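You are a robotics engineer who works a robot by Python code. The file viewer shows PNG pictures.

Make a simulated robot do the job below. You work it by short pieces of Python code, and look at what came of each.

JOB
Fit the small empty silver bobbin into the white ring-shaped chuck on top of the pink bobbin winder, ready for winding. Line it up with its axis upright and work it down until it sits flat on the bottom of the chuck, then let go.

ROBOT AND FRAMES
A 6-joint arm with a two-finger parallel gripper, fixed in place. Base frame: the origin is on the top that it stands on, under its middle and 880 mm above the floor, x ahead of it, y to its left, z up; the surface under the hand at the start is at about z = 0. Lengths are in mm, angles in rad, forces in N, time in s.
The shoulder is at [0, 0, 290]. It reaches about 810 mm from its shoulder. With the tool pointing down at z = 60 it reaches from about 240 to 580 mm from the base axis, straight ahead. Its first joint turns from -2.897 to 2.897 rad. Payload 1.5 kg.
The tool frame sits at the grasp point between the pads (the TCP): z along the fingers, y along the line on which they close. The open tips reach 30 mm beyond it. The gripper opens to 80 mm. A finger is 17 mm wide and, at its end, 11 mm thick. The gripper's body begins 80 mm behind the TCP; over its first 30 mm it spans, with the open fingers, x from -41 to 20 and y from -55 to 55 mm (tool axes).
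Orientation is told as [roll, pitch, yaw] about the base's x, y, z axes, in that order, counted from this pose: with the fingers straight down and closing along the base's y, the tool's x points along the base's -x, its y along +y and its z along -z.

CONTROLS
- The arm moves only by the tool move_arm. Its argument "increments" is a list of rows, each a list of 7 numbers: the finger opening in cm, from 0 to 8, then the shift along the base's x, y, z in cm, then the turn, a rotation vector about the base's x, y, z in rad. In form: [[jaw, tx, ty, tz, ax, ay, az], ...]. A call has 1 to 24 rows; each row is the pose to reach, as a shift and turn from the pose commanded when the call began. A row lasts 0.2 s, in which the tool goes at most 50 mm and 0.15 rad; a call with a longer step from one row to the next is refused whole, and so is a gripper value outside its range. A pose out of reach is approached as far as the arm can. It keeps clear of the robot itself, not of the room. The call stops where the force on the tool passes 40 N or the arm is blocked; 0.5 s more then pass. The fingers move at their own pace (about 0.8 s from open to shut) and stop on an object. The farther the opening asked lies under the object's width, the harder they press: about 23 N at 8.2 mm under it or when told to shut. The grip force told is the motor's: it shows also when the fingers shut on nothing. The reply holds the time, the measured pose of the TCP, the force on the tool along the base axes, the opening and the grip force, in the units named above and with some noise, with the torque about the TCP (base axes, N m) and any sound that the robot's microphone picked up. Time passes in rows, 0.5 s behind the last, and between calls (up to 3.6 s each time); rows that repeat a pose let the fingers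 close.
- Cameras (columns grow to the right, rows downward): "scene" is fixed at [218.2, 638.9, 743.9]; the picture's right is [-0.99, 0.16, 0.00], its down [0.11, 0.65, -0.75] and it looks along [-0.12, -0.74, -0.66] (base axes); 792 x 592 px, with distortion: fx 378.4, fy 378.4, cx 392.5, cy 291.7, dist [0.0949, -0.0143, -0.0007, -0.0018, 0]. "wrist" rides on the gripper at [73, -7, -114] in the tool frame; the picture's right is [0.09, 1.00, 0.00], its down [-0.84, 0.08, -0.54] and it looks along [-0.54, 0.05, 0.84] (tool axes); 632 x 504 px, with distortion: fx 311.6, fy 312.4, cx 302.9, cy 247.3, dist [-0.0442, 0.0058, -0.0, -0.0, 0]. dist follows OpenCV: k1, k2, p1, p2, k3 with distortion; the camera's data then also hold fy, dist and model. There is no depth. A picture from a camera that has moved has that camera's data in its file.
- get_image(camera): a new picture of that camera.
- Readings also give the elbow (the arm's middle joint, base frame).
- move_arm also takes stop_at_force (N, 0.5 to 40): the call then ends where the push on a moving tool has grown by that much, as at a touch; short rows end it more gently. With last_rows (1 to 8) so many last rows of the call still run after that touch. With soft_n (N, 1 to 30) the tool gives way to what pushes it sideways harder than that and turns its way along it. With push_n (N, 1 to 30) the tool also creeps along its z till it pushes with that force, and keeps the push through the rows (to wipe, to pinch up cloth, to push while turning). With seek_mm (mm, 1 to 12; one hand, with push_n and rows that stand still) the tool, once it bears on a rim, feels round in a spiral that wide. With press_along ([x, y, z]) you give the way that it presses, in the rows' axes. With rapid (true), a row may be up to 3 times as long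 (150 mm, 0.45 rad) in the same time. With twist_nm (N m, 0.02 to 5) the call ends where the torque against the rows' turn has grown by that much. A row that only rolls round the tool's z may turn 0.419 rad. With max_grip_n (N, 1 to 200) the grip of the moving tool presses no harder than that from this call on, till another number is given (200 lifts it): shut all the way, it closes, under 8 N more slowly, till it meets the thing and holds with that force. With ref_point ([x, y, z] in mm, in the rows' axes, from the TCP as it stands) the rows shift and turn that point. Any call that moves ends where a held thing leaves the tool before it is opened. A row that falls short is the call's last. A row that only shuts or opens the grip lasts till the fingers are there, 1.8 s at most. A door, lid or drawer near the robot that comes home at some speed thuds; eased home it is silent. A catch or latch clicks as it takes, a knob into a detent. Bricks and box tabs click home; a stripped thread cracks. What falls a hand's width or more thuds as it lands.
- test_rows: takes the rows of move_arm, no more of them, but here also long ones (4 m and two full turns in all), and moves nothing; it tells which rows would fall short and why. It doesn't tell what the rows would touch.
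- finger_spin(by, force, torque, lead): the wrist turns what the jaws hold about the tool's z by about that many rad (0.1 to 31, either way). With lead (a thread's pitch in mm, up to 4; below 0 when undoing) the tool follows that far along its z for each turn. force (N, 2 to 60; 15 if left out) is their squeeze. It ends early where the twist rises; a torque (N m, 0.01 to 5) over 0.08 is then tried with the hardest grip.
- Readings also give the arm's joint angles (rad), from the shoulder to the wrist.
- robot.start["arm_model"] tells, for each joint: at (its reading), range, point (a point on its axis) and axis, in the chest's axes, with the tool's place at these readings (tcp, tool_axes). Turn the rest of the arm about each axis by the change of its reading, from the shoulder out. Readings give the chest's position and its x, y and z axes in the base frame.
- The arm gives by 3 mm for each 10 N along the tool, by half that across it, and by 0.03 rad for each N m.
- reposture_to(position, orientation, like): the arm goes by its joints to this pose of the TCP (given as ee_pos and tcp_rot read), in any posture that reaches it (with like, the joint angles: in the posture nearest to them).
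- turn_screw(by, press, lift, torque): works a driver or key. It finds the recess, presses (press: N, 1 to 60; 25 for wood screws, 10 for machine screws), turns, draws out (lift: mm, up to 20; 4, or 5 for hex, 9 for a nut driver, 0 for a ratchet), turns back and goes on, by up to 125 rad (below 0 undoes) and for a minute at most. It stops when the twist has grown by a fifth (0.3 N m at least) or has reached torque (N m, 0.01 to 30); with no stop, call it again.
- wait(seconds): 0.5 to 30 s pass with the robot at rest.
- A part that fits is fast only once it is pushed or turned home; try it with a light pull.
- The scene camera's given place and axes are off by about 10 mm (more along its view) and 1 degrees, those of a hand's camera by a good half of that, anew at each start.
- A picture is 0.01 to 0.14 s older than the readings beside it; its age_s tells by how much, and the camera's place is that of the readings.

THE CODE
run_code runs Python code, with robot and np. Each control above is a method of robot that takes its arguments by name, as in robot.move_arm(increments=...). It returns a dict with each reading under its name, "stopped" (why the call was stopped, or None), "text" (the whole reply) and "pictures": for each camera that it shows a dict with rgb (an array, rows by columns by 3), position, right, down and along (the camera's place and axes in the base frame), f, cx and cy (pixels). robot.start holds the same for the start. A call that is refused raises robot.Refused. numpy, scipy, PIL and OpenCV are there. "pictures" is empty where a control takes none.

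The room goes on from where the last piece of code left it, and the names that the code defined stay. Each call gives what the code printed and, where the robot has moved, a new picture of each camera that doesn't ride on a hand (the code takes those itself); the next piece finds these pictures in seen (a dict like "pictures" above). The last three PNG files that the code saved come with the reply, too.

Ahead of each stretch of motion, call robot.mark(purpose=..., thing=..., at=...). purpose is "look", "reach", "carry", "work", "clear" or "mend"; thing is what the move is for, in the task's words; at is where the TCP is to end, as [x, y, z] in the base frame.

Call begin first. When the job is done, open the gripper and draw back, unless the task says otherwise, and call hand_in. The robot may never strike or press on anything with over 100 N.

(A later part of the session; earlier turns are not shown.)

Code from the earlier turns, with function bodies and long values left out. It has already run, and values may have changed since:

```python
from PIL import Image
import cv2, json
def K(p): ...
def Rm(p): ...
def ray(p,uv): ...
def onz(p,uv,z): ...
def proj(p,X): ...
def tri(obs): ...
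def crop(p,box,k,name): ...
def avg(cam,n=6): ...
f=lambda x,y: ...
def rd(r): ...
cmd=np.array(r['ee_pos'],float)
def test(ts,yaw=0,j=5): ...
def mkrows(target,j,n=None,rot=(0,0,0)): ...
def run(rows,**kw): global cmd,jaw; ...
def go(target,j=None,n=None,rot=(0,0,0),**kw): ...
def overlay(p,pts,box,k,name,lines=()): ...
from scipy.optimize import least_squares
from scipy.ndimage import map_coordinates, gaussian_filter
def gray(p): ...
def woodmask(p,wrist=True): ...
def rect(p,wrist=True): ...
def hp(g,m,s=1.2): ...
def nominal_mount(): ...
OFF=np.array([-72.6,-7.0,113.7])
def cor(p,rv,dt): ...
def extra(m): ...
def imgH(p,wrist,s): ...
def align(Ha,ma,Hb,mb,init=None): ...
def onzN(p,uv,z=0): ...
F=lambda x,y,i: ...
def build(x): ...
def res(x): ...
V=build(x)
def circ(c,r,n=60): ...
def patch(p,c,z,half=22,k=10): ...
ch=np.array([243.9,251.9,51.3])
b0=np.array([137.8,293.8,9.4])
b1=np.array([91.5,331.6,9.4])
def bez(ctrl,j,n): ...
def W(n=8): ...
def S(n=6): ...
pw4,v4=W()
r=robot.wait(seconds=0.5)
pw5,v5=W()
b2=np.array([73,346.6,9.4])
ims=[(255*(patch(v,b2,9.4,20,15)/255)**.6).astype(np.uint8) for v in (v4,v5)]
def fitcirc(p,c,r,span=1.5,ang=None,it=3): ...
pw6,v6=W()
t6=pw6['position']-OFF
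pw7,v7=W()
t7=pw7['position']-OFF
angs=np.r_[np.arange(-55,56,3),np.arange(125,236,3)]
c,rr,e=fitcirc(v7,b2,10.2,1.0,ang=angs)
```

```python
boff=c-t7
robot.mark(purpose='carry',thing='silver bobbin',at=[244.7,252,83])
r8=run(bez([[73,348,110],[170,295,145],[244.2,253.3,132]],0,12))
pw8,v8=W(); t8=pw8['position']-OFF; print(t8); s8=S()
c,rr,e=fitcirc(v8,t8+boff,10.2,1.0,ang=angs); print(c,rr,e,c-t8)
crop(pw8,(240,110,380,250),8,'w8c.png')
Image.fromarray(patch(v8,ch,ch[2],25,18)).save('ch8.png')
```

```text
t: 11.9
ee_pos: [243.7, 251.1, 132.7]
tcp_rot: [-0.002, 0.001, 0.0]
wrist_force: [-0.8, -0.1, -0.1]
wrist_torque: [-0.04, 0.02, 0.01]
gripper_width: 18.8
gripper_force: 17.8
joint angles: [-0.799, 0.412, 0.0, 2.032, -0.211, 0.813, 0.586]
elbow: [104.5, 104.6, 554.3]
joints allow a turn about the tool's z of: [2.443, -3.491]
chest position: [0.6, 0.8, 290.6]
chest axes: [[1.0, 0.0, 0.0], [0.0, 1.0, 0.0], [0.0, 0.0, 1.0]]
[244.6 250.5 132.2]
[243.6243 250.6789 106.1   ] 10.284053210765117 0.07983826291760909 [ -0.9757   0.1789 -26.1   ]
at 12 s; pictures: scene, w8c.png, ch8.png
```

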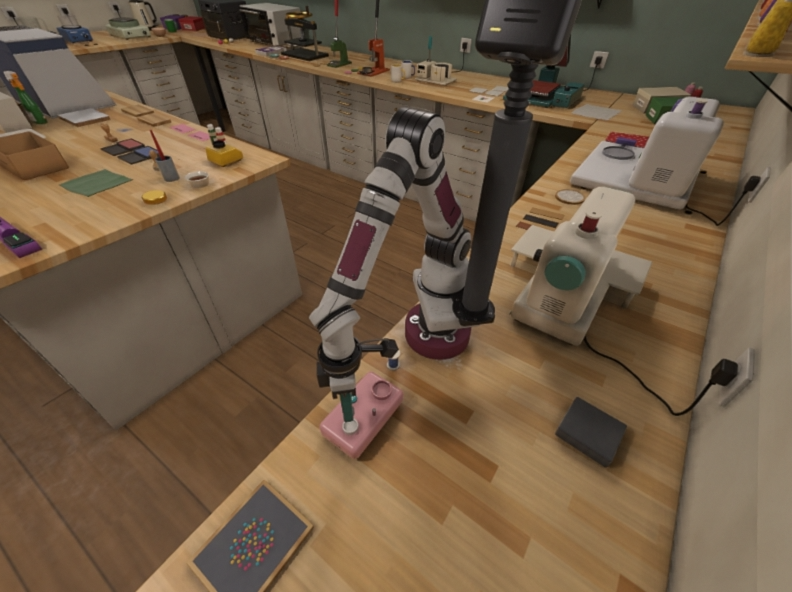

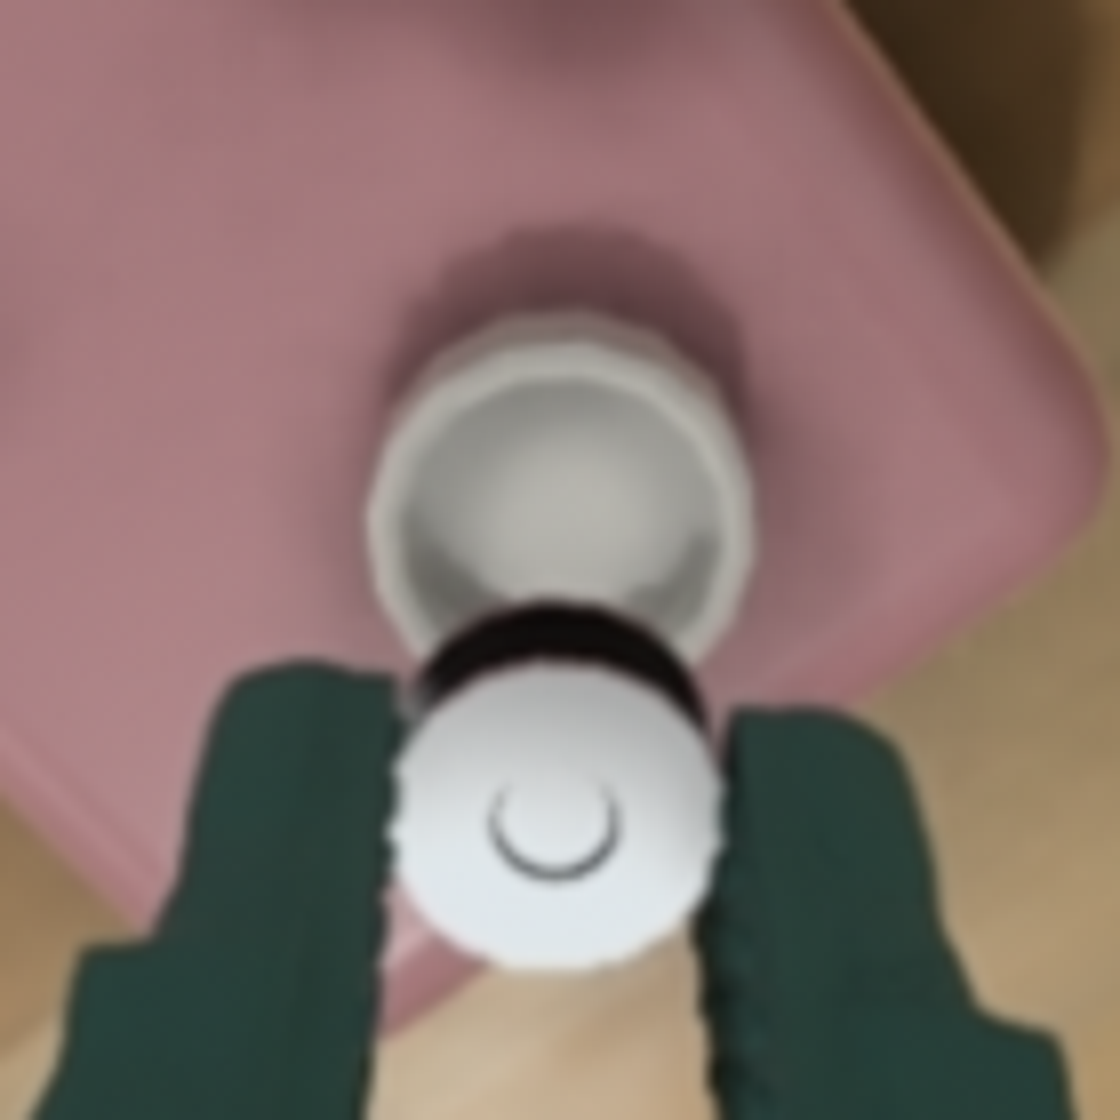

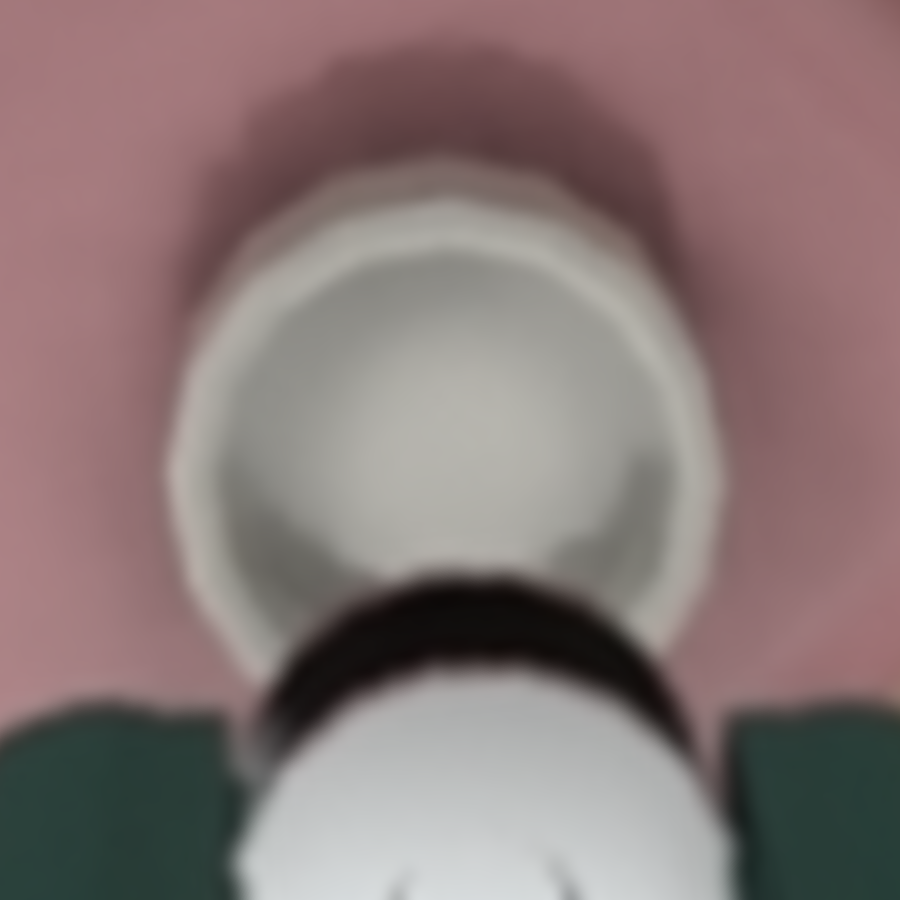

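```python
boff=c-t8
ci,ri,e=fitcirc(v8,ch+[1.5,-.2,0],12.7,1.0,ang=np.arange(60,301,3)); print(ci,ri,e)
co,ro,e=fitcirc(v8,ch+[1.5,-.2,0],15.2,0.9,ang=np.arange(55,306,3)); print(co,ro,e)
cs,rs,e=fitcirc(V[4],ch,15.5,1.3); print(cs,rs,e)
c2,r2_,e=fitcirc(V[2],ch+[1,0,0],15.3,1.3,ang=np.arange(-20,185,3)); print(c2,r2_,e)
cc=(ci+co)/2
CH,err=tri([(v8,proj(v8,cc)[0]),(V[4],proj(V[4],cs)[0]),(V[2],proj(V[2],c2)[0])]); print(CH,err)
CH=onz(v8,proj(v8,cc)[0],CH[2]); print(CH)
dxy=(CH-(t8+boff))[:2]; print(dxy)
assert np.linalg.norm(dxy)<4 and abs(CH[2]-52)<3
ztcp=CH[2]+37.8+4
r9=go(cmd+[dxy[0],dxy[1],ztcp-t8[2]],0,n=4)
pw9,v9=W(); t9=pw9['position']-OFF; print(t9); s9=S()
c,rr,e=fitcirc(v9,t9+boff,10.2,1.0,ang=angs); print(c,rr,e,c-t9)
print(fitcirc(v9,CH,ro,1.0,ang=np.arange(115,246,3)))
crop(pw9,(250,140,370,260),8,'w9c.png')
crop(s9,(320,385,390,455),12,'s9c.png')
```

```text
[245.4792 251.6494  51.3   ] 12.748669395965251 0.07626283314627358
[245.4354 251.656   51.3   ] 15.31190906191681 0.08892681089634369
[243.6006 252.3156  51.3   ] 13.946481279788813 0.11159106750208725
[243.7154 252.0516  51.3   ] 14.372300792689906 0.14935564369206666
[244.3917 251.9026  51.0303] [np.float64(1.1233486688735885), np.float64(0.8111487418521014), np.float64(0.348571255953147)]
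[245.5539 251.6651  51.0303]
[1.9296 0.9862]
t: 13.1
ee_pos: [247.2, 251.2, 92.2]
tcp_rot: [0.0, 0.001, -0.001]
wrist_force: [-0.9, 0.9, 0.1]
wrist_torque: [-0.02, 0.03, -0.01]
gripper_width: 18.8
gripper_force: 18.0
joint angles: [-0.798, 0.518, 0.0, 2.047, -0.173, 0.672, 0.627]
elbow: [122.9, 124.2, 536.2]
joints allow a turn about the tool's z of: [2.269, -3.665]
chest position: [0.6, 0.8, 290.6]
chest axes: [[1.0, 0.0, 0.0], [0.0, 1.0, 0.0], [0.0, 0.0, 1.0]]
[245.5 252.9  91.7]
[244.3844 252.8059  65.6   ] 10.258345542832267 0.0570734919934468 [ -1.1156  -0.0941 -26.1   ]
(array([244.6492, 250.6834,  51.0303]), np.float64(14.314569380168258), np.float64(0.19274866239641408))
at 13 s; pictures: scene, w9c.png, s9c.png
```

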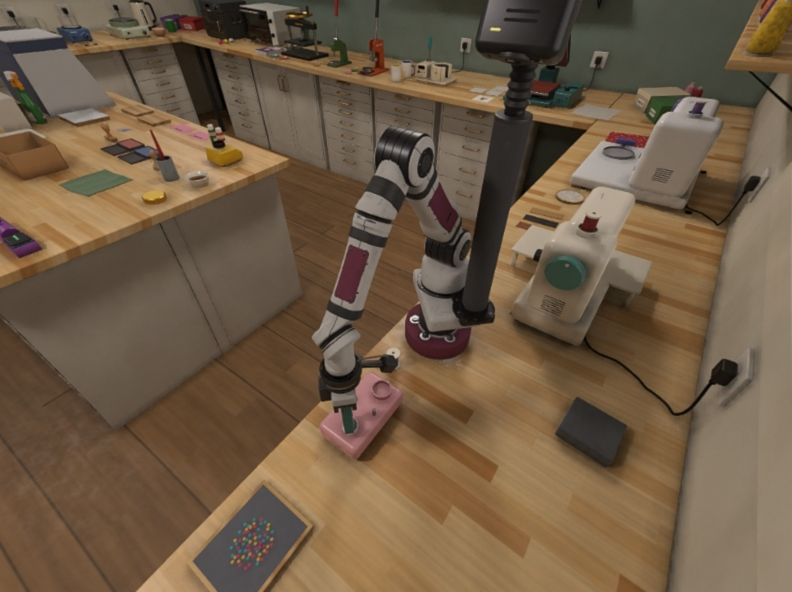

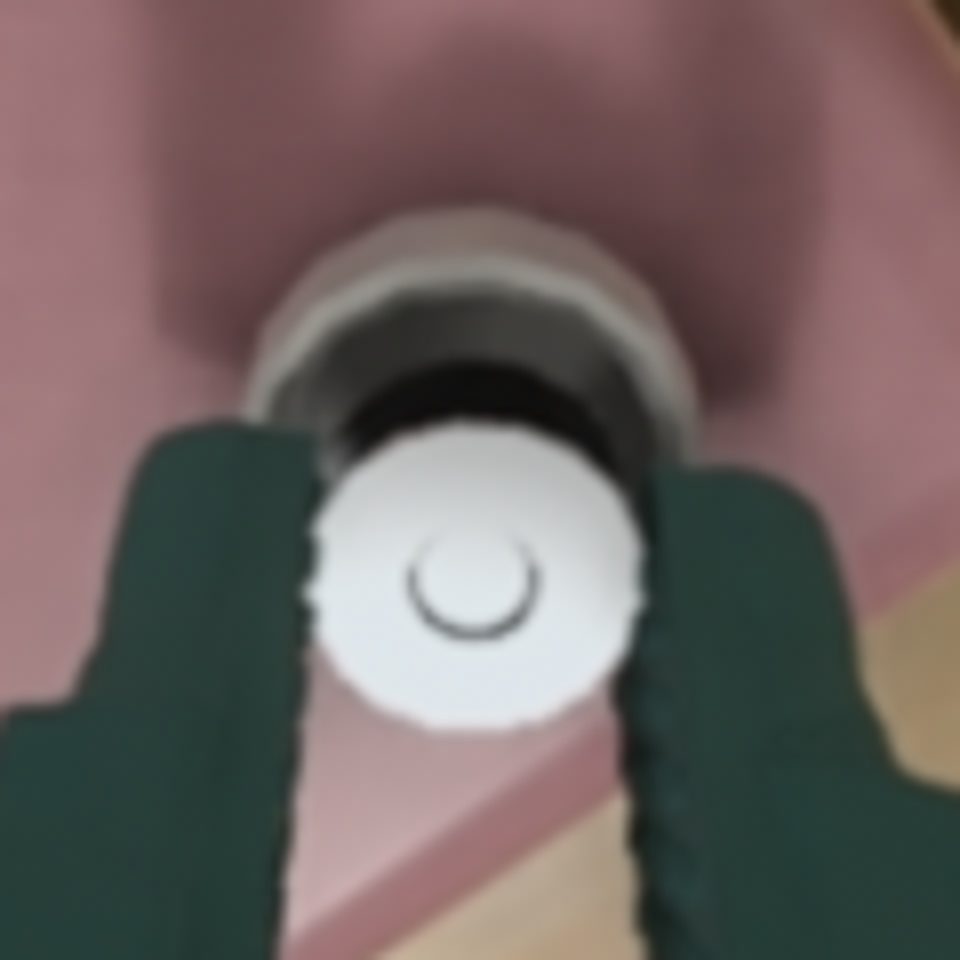

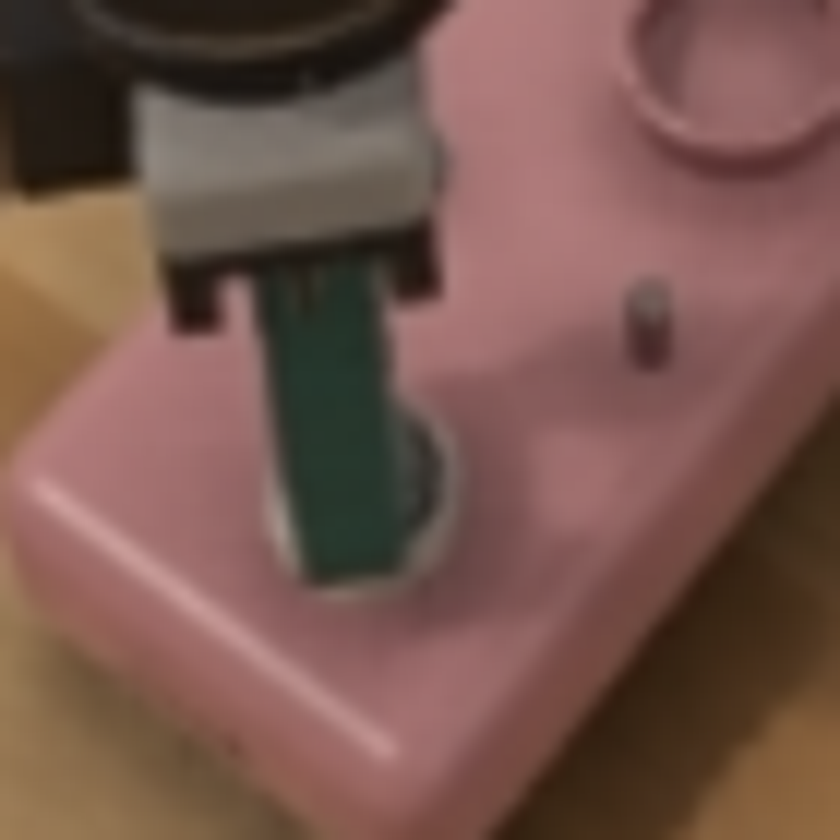

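```python
def ridge(p,c,r,ang,span=3):
    pts=[];rr=r+np.linspace(-span,span,121)
    for a in np.radians(ang):
        P=c+np.outer(rr,[np.cos(a),np.sin(a),0]); uv=proj(p,P)
        I=gaussian_filter(map_coordinates(p['rgb'][...,1],[uv[:,1],uv[:,0]],order=1),4,order=1,mode='nearest'); pts.append(P[np.argmin(I),:2])
    return np.array(pts)
pts=ridge(v9,CH,15.3,np.arange(110,251,3),2.5)
o=least_squares(lambda t:np.linalg.norm(pts-t[:2],axis=1)-15.3,CH[:2],loss='cauchy',f_scale=.2); print(o.x, o.x-c[:2], np.median(abs(o.fun)))
im=(255*(patch(v9,CH,CH[2],25,20)/255)**.6).astype(np.uint8).copy()
T=lambda P:(int((P[1]-CH[1]+25)*20),int((P[0]-CH[0]+25)*20))
for r_ in (15.3,12.75): cv2.circle(im,T(o.x),int(r_*20),(255,255,0),1)
cv2.circle(im,T(c),205,(255,0,0),1)
for P in onzN(v9,proj(v9,circ(c-[0,0,11.7],10.25)),CH[2]): cv2.circle(im,T(P),1,(0,255,255),-1)
Image.fromarray(im).save('ch9.png')
```

```text
[244.379  252.4547] [-0.0054 -0.3511] 0.12518534782800295
at 13 s; pictures: ch9.png
```

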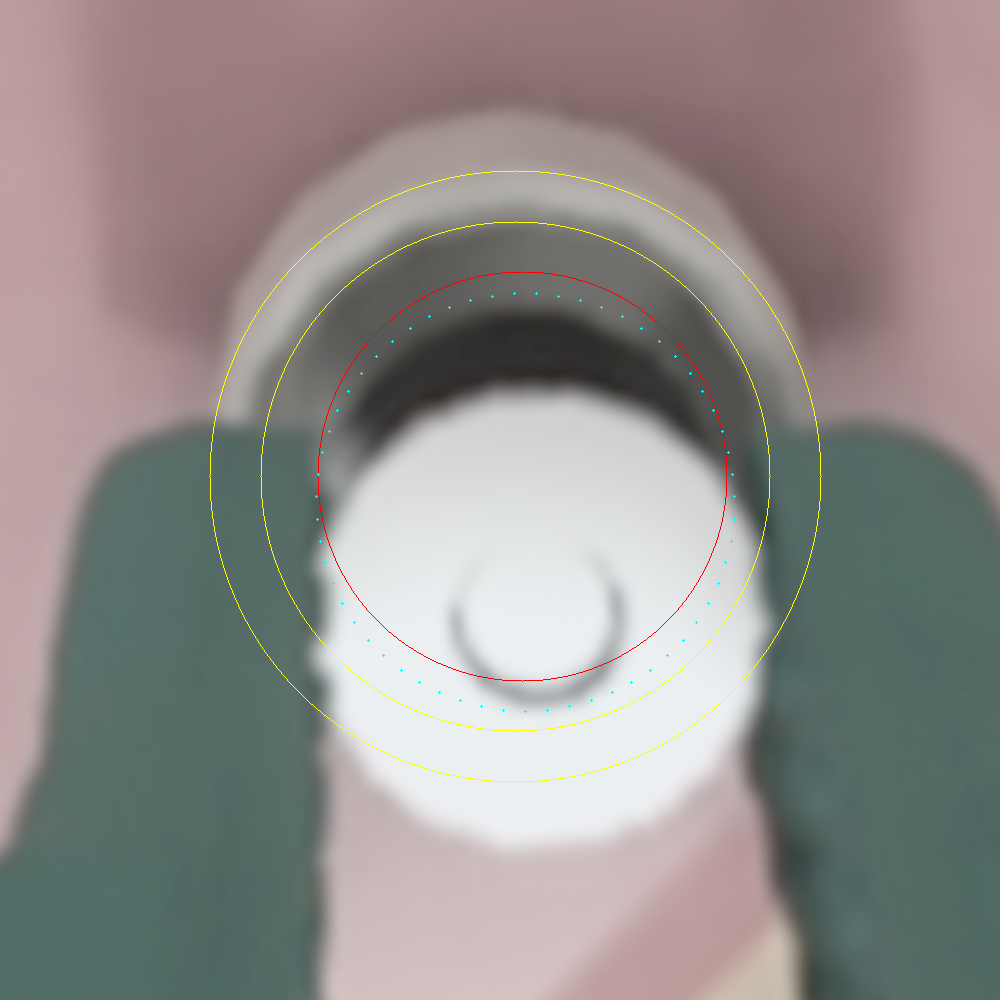

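```python
robot.mark(purpose='work',thing='silver bobbin into the white chuck',at=[246,252,81])
dz=[1.5,3.5,5.5,7,8.2,9.2,10.1,11,11.9,12.8,13.7,14.6]
r10=run([[0,0,-0.03*min(1,d/5),-d/10,0,0,0] for d in dz],stop_at_force=3.5)
pw10,v10=W(); t10=pw10['position']-OFF; print(t10); s10=S()
c,rr,e=fitcirc(v10,t10+boff,10.2,1.0,ang=angs); print(c,rr,e,c-t10)
crop(pw10,(250,140,370,260),8,'w10c.png')
crop(s10,(320,385,390,455),12,'s10c.png')
```

```text
t: 14.3
ee_pos: [246.7, 251.6, 90.0]
tcp_rot: [-0.002, 0.001, 0.0]
wrist_force: [0.9, -0.4, -0.3]
wrist_torque: [0.01, 0.01, 0.01]
gripper_width: 19.0
gripper_force: 18.6
joint angles: [-0.798, 0.525, 0.0, 2.046, -0.171, 0.663, 0.627]
elbow: [122.1, 125.7, 533.1]
joints allow a turn about the tool's z of: [2.269, -3.665]
chest position: [0.6, 0.8, 290.6]
chest axes: [[1.0, 0.0, 0.0], [0.0, 1.0, 0.0], [0.0, 0.0, 1.0]]
stopped in row 4: the force on the tool changed by as much as was asked; the commanded pose now lies on the row's line, as far along as the tool got
[246.9 252.2  89.6]
[245.5197 252.3487  63.5   ] 10.638761909383636 0.10291358861485733 [ -1.3803   0.1487 -26.1   ]
at 14 s; pictures: scene, w10c.png, s10c.png
```

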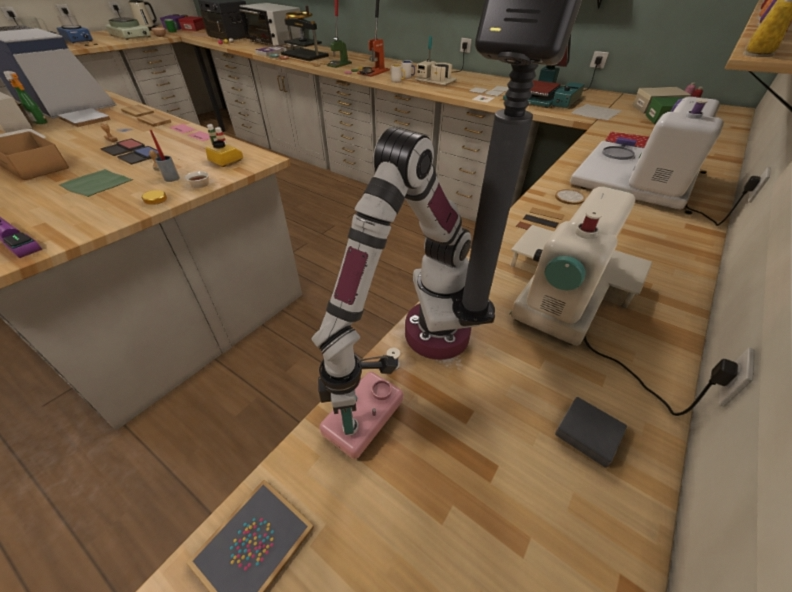

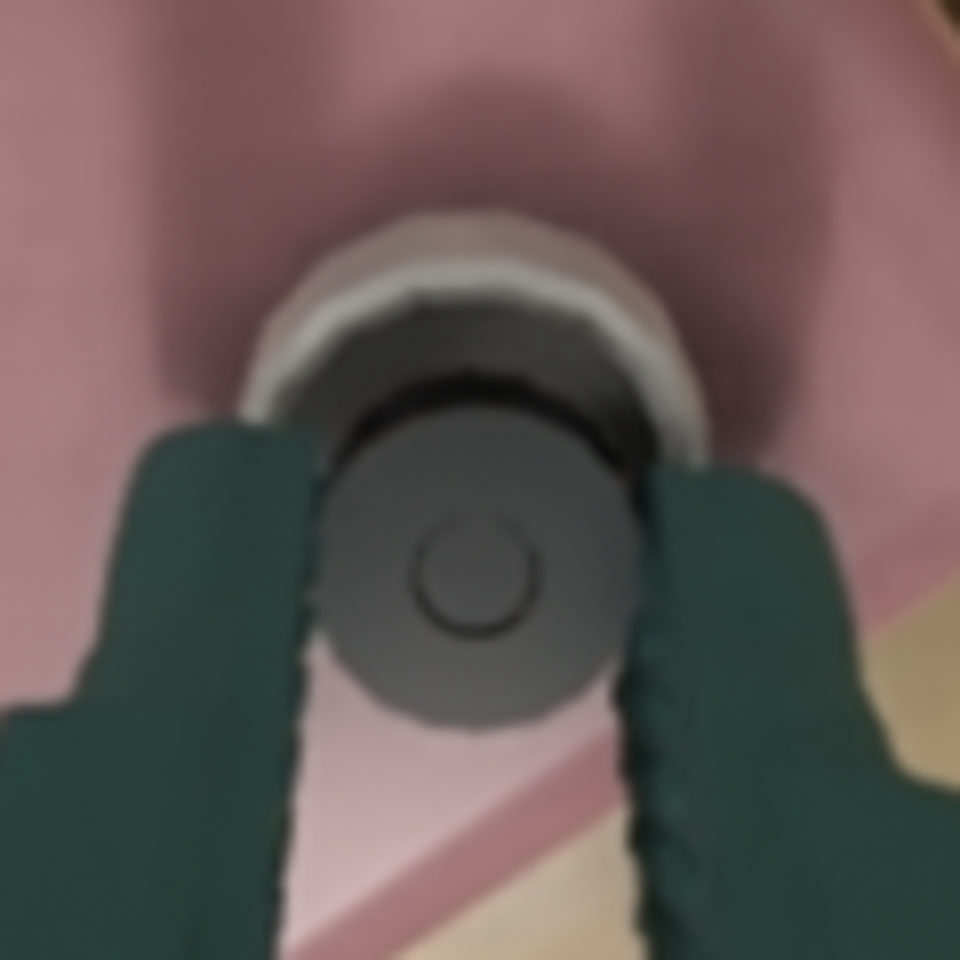

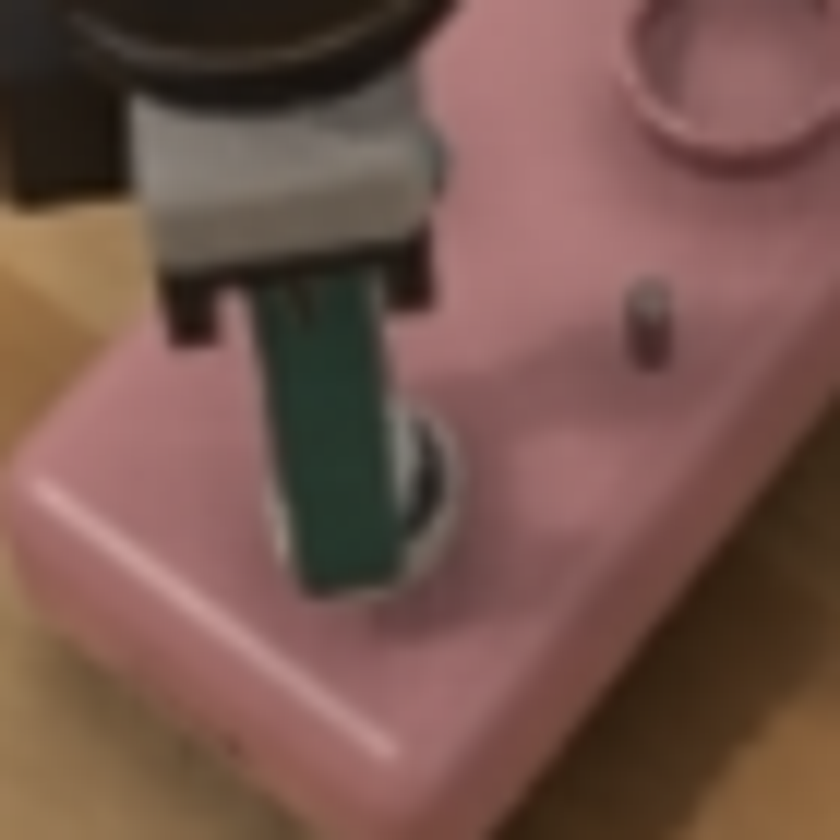

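```python
def edgepts(p,c,r,span,ang,sign=0,chn=None):
    rr=r+np.linspace(-span,span,81); out=[]
    for a in np.radians(ang):
        P=np.array(c)+np.outer(rr,[np.cos(a),np.sin(a),0]); uv=proj(p,P)
        I=np.stack([map_coordinates(p['rgb'][...,k],[uv[:,1],uv[:,0]],order=3,prefilter=False) for k in range(3)],1)
        g=gaussian_filter(I,(2,0),order=(1,0),mode='nearest')
        g=np.linalg.norm(g,axis=1) if sign==0 else sign*(g@np.array(chn or [0,1,0]))
        out.append(uv[np.argmax(g)])
    return np.array(out)
def cfit(p,uv,z):
    P=onzN(p,uv,z)[:,:2]
    o=least_squares(lambda t:np.linalg.norm(P-t[:2],axis=1)-t[2],[*P.mean(0),12],loss='soft_l1',f_scale=.2); return o.x
E={}
E['8i']=(v8,edgepts(v8,ci,12.75,1.2,np.arange(55,306,2),1))
E['8o']=(v8,edgepts(v8,ci,15.3,1.2,np.arange(50,311,2),-1))
c9=np.array([243.9,252.4,51.03])
E['9i']=(v9,edgepts(v9,c9,13,1.5,np.arange(105,250,2),1))
E['9o']=(v9,edgepts(v9,c9,15.3,1.3,np.arange(103,258,2),-1))
c10=np.array([244.4,252.2,51.03])
E['10i']=(v10,edgepts(v10,c10,13,1.5,np.arange(105,250,2),1))
E['10o']=(v10,edgepts(v10,c10,15.3,1.3,np.arange(103,258,2),-1))
E['so']=(V[4],edgepts(V[4],ch,15.5,2.5,np.arange(0,360,4),-1))
E['0o']=(V[0],edgepts(V[0],ch+[1,0,0],15.3,2.5,np.arange(0,360,4),-1,[-1,1,0]))
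E['2o']=(V[2],edgepts(V[2],ch+[1,0,0],15.3,1.8,np.arange(-25,190,3),-1))
for k,(p,uv) in E.items(): print(k,[cfit(p,uv,z).round(2) for z in (51,54,57)])
# bobbin pose in hand
def bobfit(p,t,a0=0):
    c=t+boff
    top=edgepts(p,c,10.3,1.3,np.r_[np.arange(-50,51,3),np.arange(128,233,3)],0)
    return top
overlay(v10,np.vstack([E['10i'][1],E['10o'][1],bobfit(v10,t10)]),(270,160,350,240),13,'e10.png')
g=dict(v10); g['rgb']=255*(v10['rgb']/255)**.45
crop(g,(270,160,350,240),13,'g10.png')
```

```text
8i [array([245.65, 251.62,  12.77]), array([244.57, 251.48,  12.57]), array([243.5 , 251.34,  12.37])]
8o [array([245.57, 251.67,  15.4 ]), array([244.49, 251.53,  15.16]), array([243.42, 251.39,  14.91])]
9i [array([243.62, 252.11,  12.75]), array([242.31, 251.97,  12.5 ]), array([241.01, 251.84,  12.24])]
9o [array([245.24, 252.5 ,  16.14]), array([243.9 , 252.36,  15.82]), array([242.56, 252.21,  15.5 ])]
10i [array([244.7 , 251.64,  12.62]), array([243.38, 251.5 ,  12.37]), array([242.07, 251.36,  12.11])]
10o [array([246.78, 252.07,  16.62]), array([245.41, 251.92,  16.28]), array([244.05, 251.77,  15.95])]
so [array([244.48, 250.53,  15.91]), array([244.38, 252.22,  15.84]), array([244.27, 253.91,  15.77])]
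0o [array([244.51, 252.16,  15.59]), array([242.42, 252.37,  15.47]), array([240.32, 252.59,  15.35])]
2o [array([245.5 , 251.62,  15.64]), array([242.94, 252.13,  15.43]), array([240.39, 252.64,  15.22])]
at 14 s; pictures: e10.png, g10.png
```

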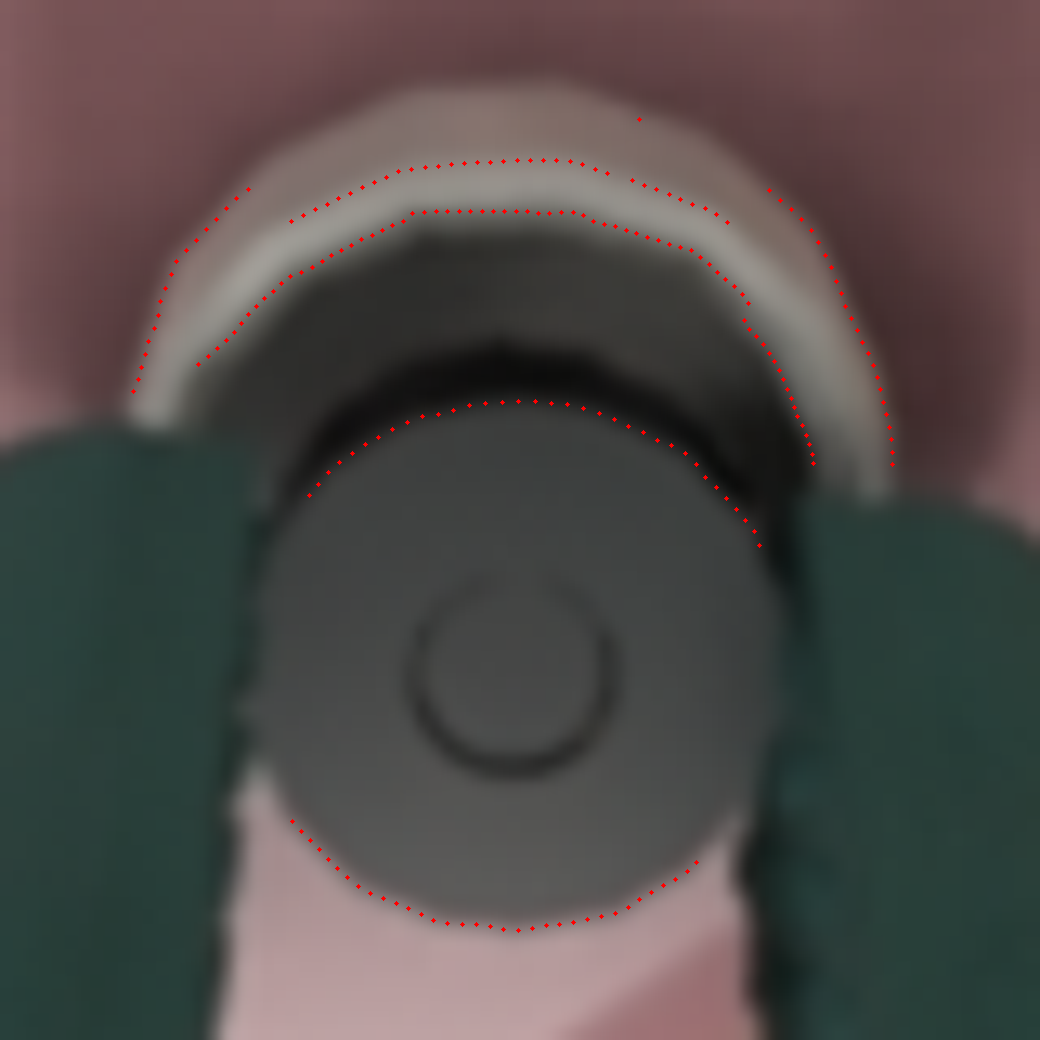

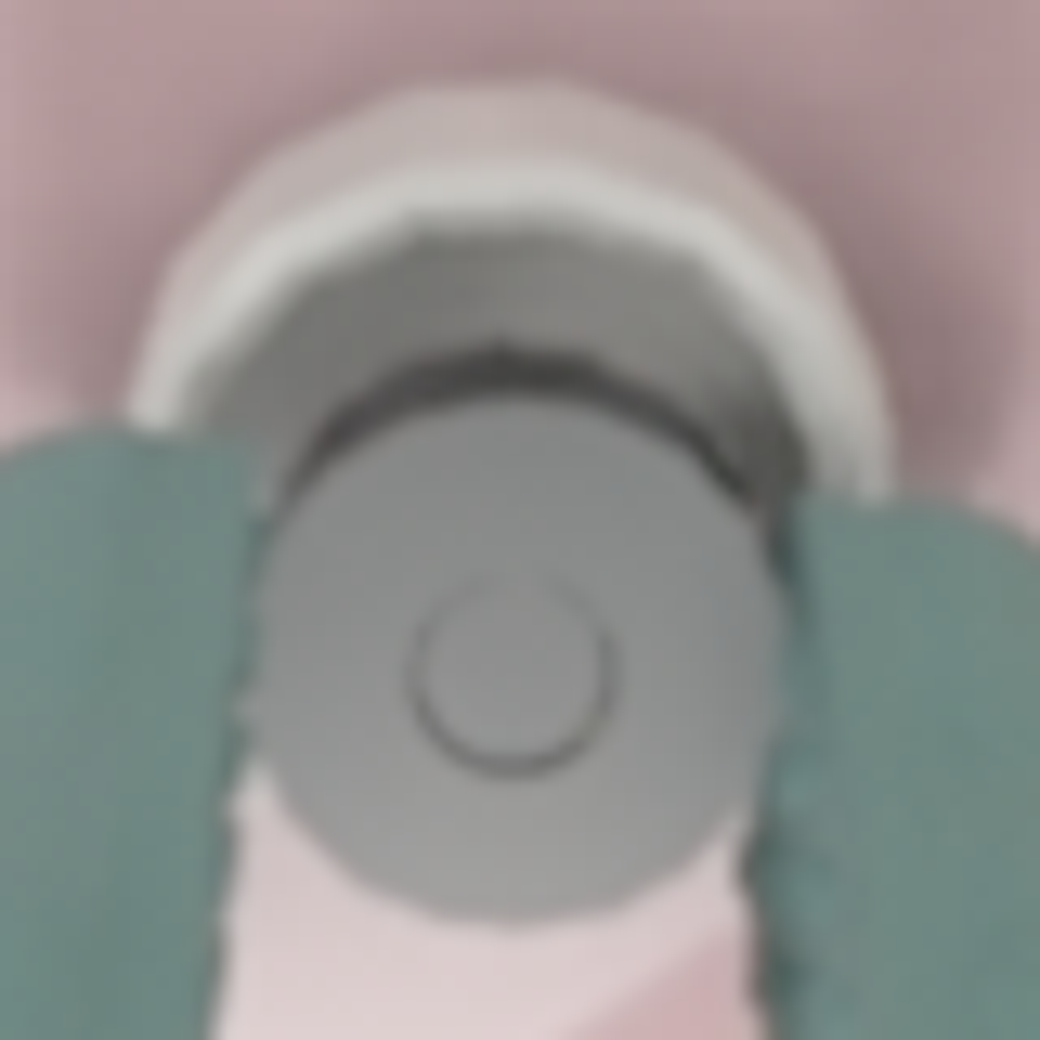

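```python
def bobpose(p,t,a0=0.,h=None,off=None,show=None,bspan=1.2):
    c=t+(boff if off is None else off)
    top=edgepts(p,c,10.3,1.3,np.r_[np.arange(-50,51,3),np.arange(128,233,3)],0)
    hh=h or 10.5
    bot=edgepts(p,c+[hh*np.sin(a0),0,-hh*np.cos(a0)-10*np.sin(a0)],10.2,bspan,np.arange(140,221,3),1)
    def rad(uv,cc,n):
        out=[]
        for u in uv:
            o,d=ray(p,u); X=o+d*((cc-o)@n)/(d@n); out.append(np.linalg.norm(X-cc))
        return np.array(out)
    def f(q):
        n=np.array([-np.sin(q[2]),0,np.cos(q[2])]); cc=np.array([q[0],q[1],c[2]])
        return np.r_[rad(top,cc,n)-10.22,rad(bot,cc-n*q[3],n)-10.22,(q[3]-h)*30 if h else (q[2]-a0)*3000]
    o=least_squares(f,[c[0],c[1],a0,hh],loss='soft_l1',f_scale=.15)
    if show: overlay(p,np.vstack([top,bot]),(270,160,350,240),12,show)
    return o.x
for p,t in ((v6,t6),(v8,t8),(v9,t9)): print(bobpose(p,t))
q=bobpose(v10,t10,0.15,h=10.3); print(q,np.degrees(q[2]))
robot.mark(purpose='mend',thing='silver bobbin caught on the chuck rim',at=[243.6,251,90.7])
r11=run([[0,-0.08,-0.02,0.08,0,0,0],[0,-0.24,-0.05,0.09,0,0,0],[0,-0.32,-0.06,0.07,0,0,0]])
pw11,v11=W(); t11=pw11['position']-OFF; print(t11)
q=bobpose(v11,t11,0.15,h=10.3); print(q,np.degrees(q[2]))
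uv=edgepts(v11,[243.3,251.6,54],12.5,1.8,np.arange(105,250,2),1); print(cfit(v11,uv,54))
overlay(v11,uv,(270,160,350,240),13,'e11.png')
```

```text
[ 73.2706 346.6278   0.      10.0519]
[243.6278 250.663    0.       9.6769]
[244.4097 252.7753   0.       9.8678]
[245.4473 252.3944   0.1778  10.2997] 10.187790822675925
t: 15.2
ee_pos: [243.8, 250.3, 90.9]
tcp_rot: [-0.002, 0.0, 0.0]
wrist_force: [-0.4, 0.6, -1.0]
wrist_torque: [-0.04, -0.07, -0.01]
gripper_width: 19.0
gripper_force: 17.6
joint angles: [-0.803, 0.518, 0.0, 2.056, -0.169, 0.658, 0.634]
elbow: [121.4, 125.5, 538.7]
joints allow a turn about the tool's z of: [2.269, -3.665]
chest position: [0.6, 0.8, 290.6]
chest axes: [[1.0, 0.0, 0.0], [0.0, 1.0, 0.0], [0.0, 0.0, 1.0]]
[243.2 252.9  90.1]
[241.4412 252.7988   0.1236  10.3   ] 7.08112757543179
[242.7347 252.2008  12.475 ]
at 15 s; pictures: scene, e11.png
```

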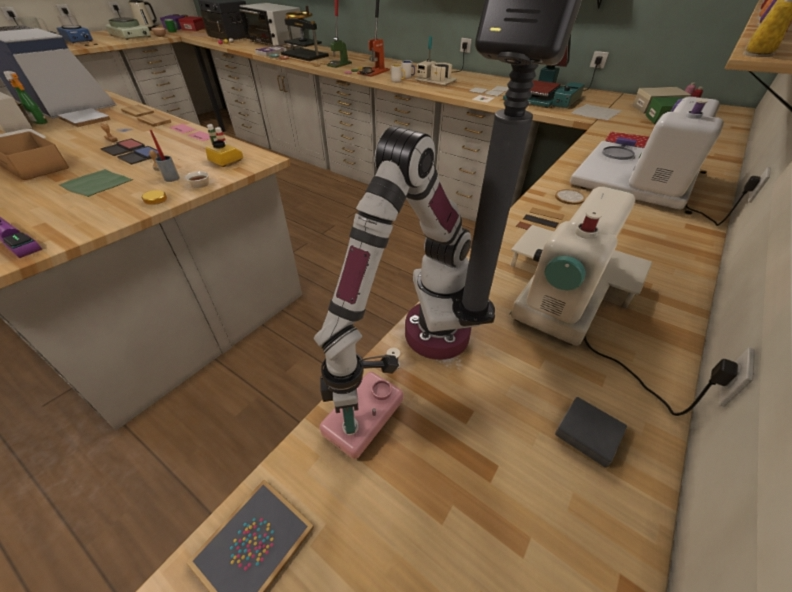

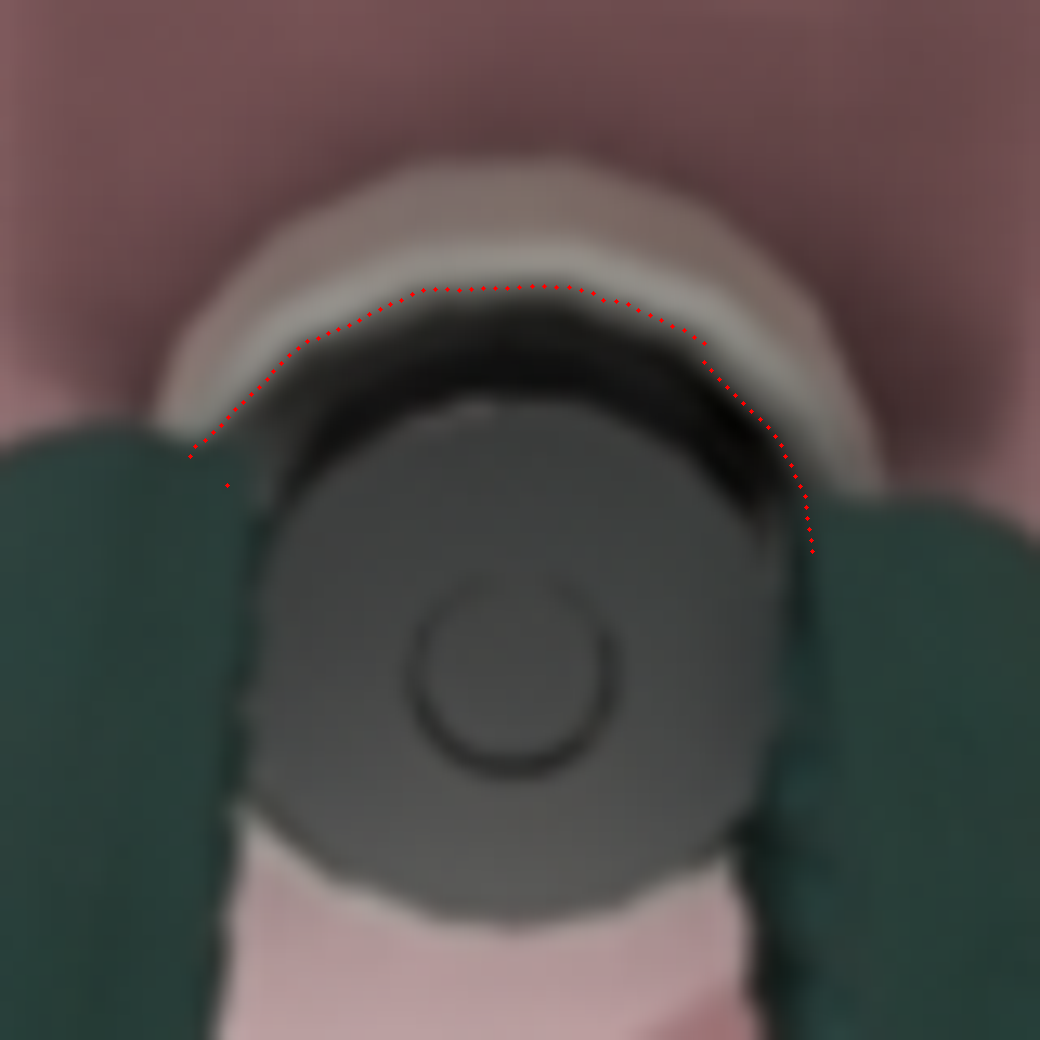

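```python
robot.mark(purpose='work',thing='silver bobbin into the white chuck',at=[243.6,251,83])
dz=[1,2.2,3.4,4.4,5.2,6,6.7,7.4,8.1,8.8,9.5,10.2]
r12=run([[0,0,-0.04*min(1,d/2),-d/10,0,0,0] for d in dz],stop_at_force=6)
pw12,v12=W(); t12=pw12['position']-OFF; print(t12); s12=S()
c,rr,e=fitcirc(v12,t12+boff,10.2,1.0,ang=angs); print(c,rr,e,c-t12)
g=dict(v12); g['rgb']=255*(v12['rgb']/255)**.7
crop(g,(270,165,350,245),13,'g12.png')
crop(s12,(320,385,390,455),12,'s12c.png')
```

```text
t: 17.4
ee_pos: [243.7, 252.0, 87.1]
tcp_rot: [-0.002, 0.001, 0.0]
wrist_force: [0.8, 0.9, 0.7]
wrist_torque: [0.0, -0.02, 0.01]
gripper_width: 18.9
gripper_force: 17.7
joint angles: [-0.799, 0.531, 0.0, 2.058, -0.166, 0.644, 0.635]
elbow: [126.7, 127.0, 534.7]
joints allow a turn about the tool's z of: [2.269, -3.665]
chest position: [0.6, 0.8, 290.6]
chest axes: [[1.0, 0.0, 0.0], [0.0, 1.0, 0.0], [0.0, 0.0, 1.0]]
stopped in row 9: the force on the tool changed by as much as was asked; the commanded pose now lies on the row's line, as far along as the tool got
[244.6 251.5  86. ]
[243.5943 251.395   59.9   ] 10.609109820355659 0.07847982924081531 [ -1.0057  -0.105  -26.1   ]
at 17 s; pictures: scene, g12.png, s12c.png
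```

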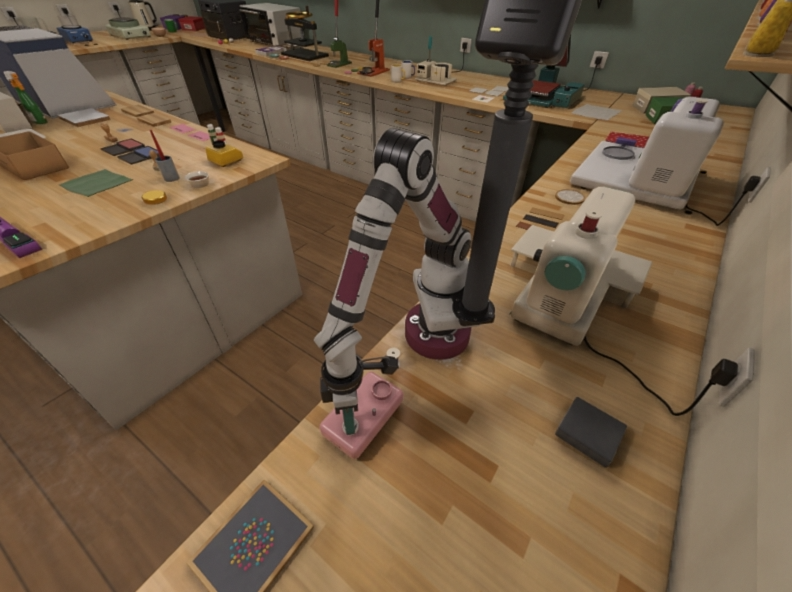

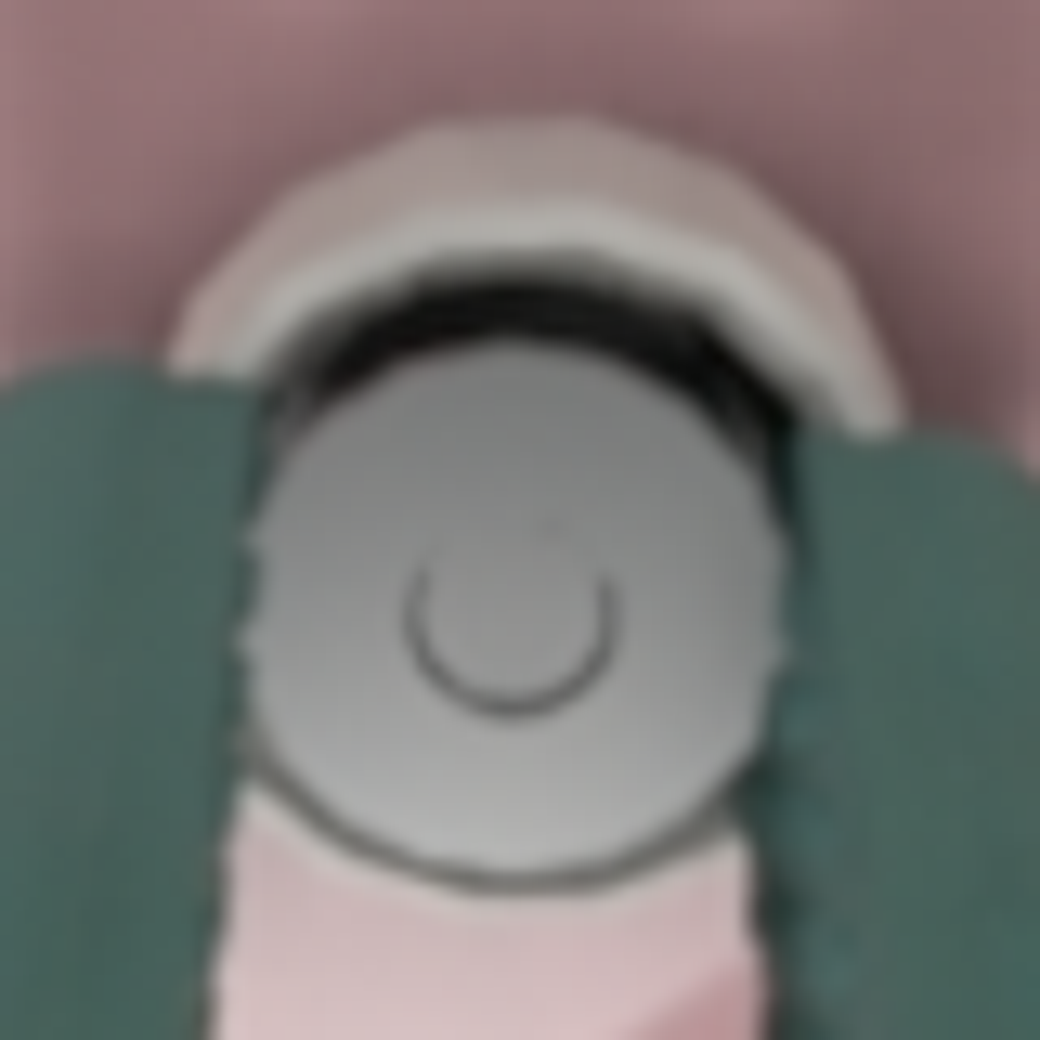

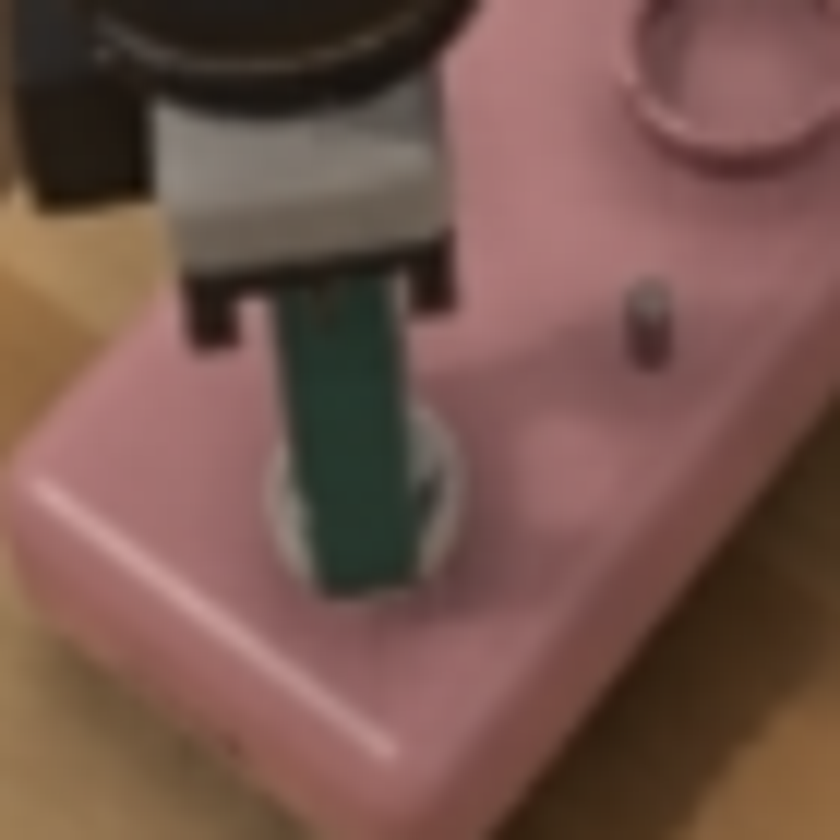

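```python
def prof(p,t):
    c=t+boff; xs=np.linspace(-20,20,401); uv=proj(p,c+np.outer(xs,[1,0,0]))
    return uv[:,1],np.mean([map_coordinates(p['rgb'][...,1],[uv[:,1],uv[:,0]+d],order=3) for d in(-2,-1,0,1,2)],0)
robot.mark(purpose='work',thing='silver bobbin flat on the chuck bottom',at=[243.7,251.5,85])
r13=run([[0,0,0,0,0,0,0]]*5,push_n=9)
pw13,v13=W(); t13=pw13['position']-OFF; print(t13); s13=S()
c,rr,e=fitcirc(v13,t13+boff,10.2,.7,ang=angs); print(c,rr,e,c-t13)
a=np.vstack([np.hstack([v['rgb'][170:245,272:347] for v in vs]) for vs in ((v9,v11),(v12,v13))])
crop(255*(a/255)**.7,(0,0,150,150),8,'cmp13.png')
```

```text
t: 18.8
ee_pos: [244.5, 251.8, 86.0]
tcp_rot: [0.0, -0.002, 0.0]
wrist_force: [2.8, 2.0, 10.8]
mean force: [3.21, 1.15, 7.26]
wrist_torque: [0.01, -0.01, 0.0]
gripper_width: 18.9
gripper_force: 18.1
joint angles: [-0.803, 0.531, 0.0, 2.061, -0.164, 0.637, 0.639]
elbow: [126.4, 125.4, 534.4]
joints allow a turn about the tool's z of: [2.269, -3.665]
chest position: [0.6, 0.8, 290.6]
chest axes: [[1.0, 0.0, 0.0001], [0.0, 1.0, 0.0001], [-0.0001, -0.0001, 1.0]]
[244.2 251.4  85.6]
[244.0198 251.6659  59.5   ] 10.476238138830492 0.05984691580339163 [ -0.1802   0.2659 -26.1   ]
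at 19 s; pictures: scene, cmp13.png
```

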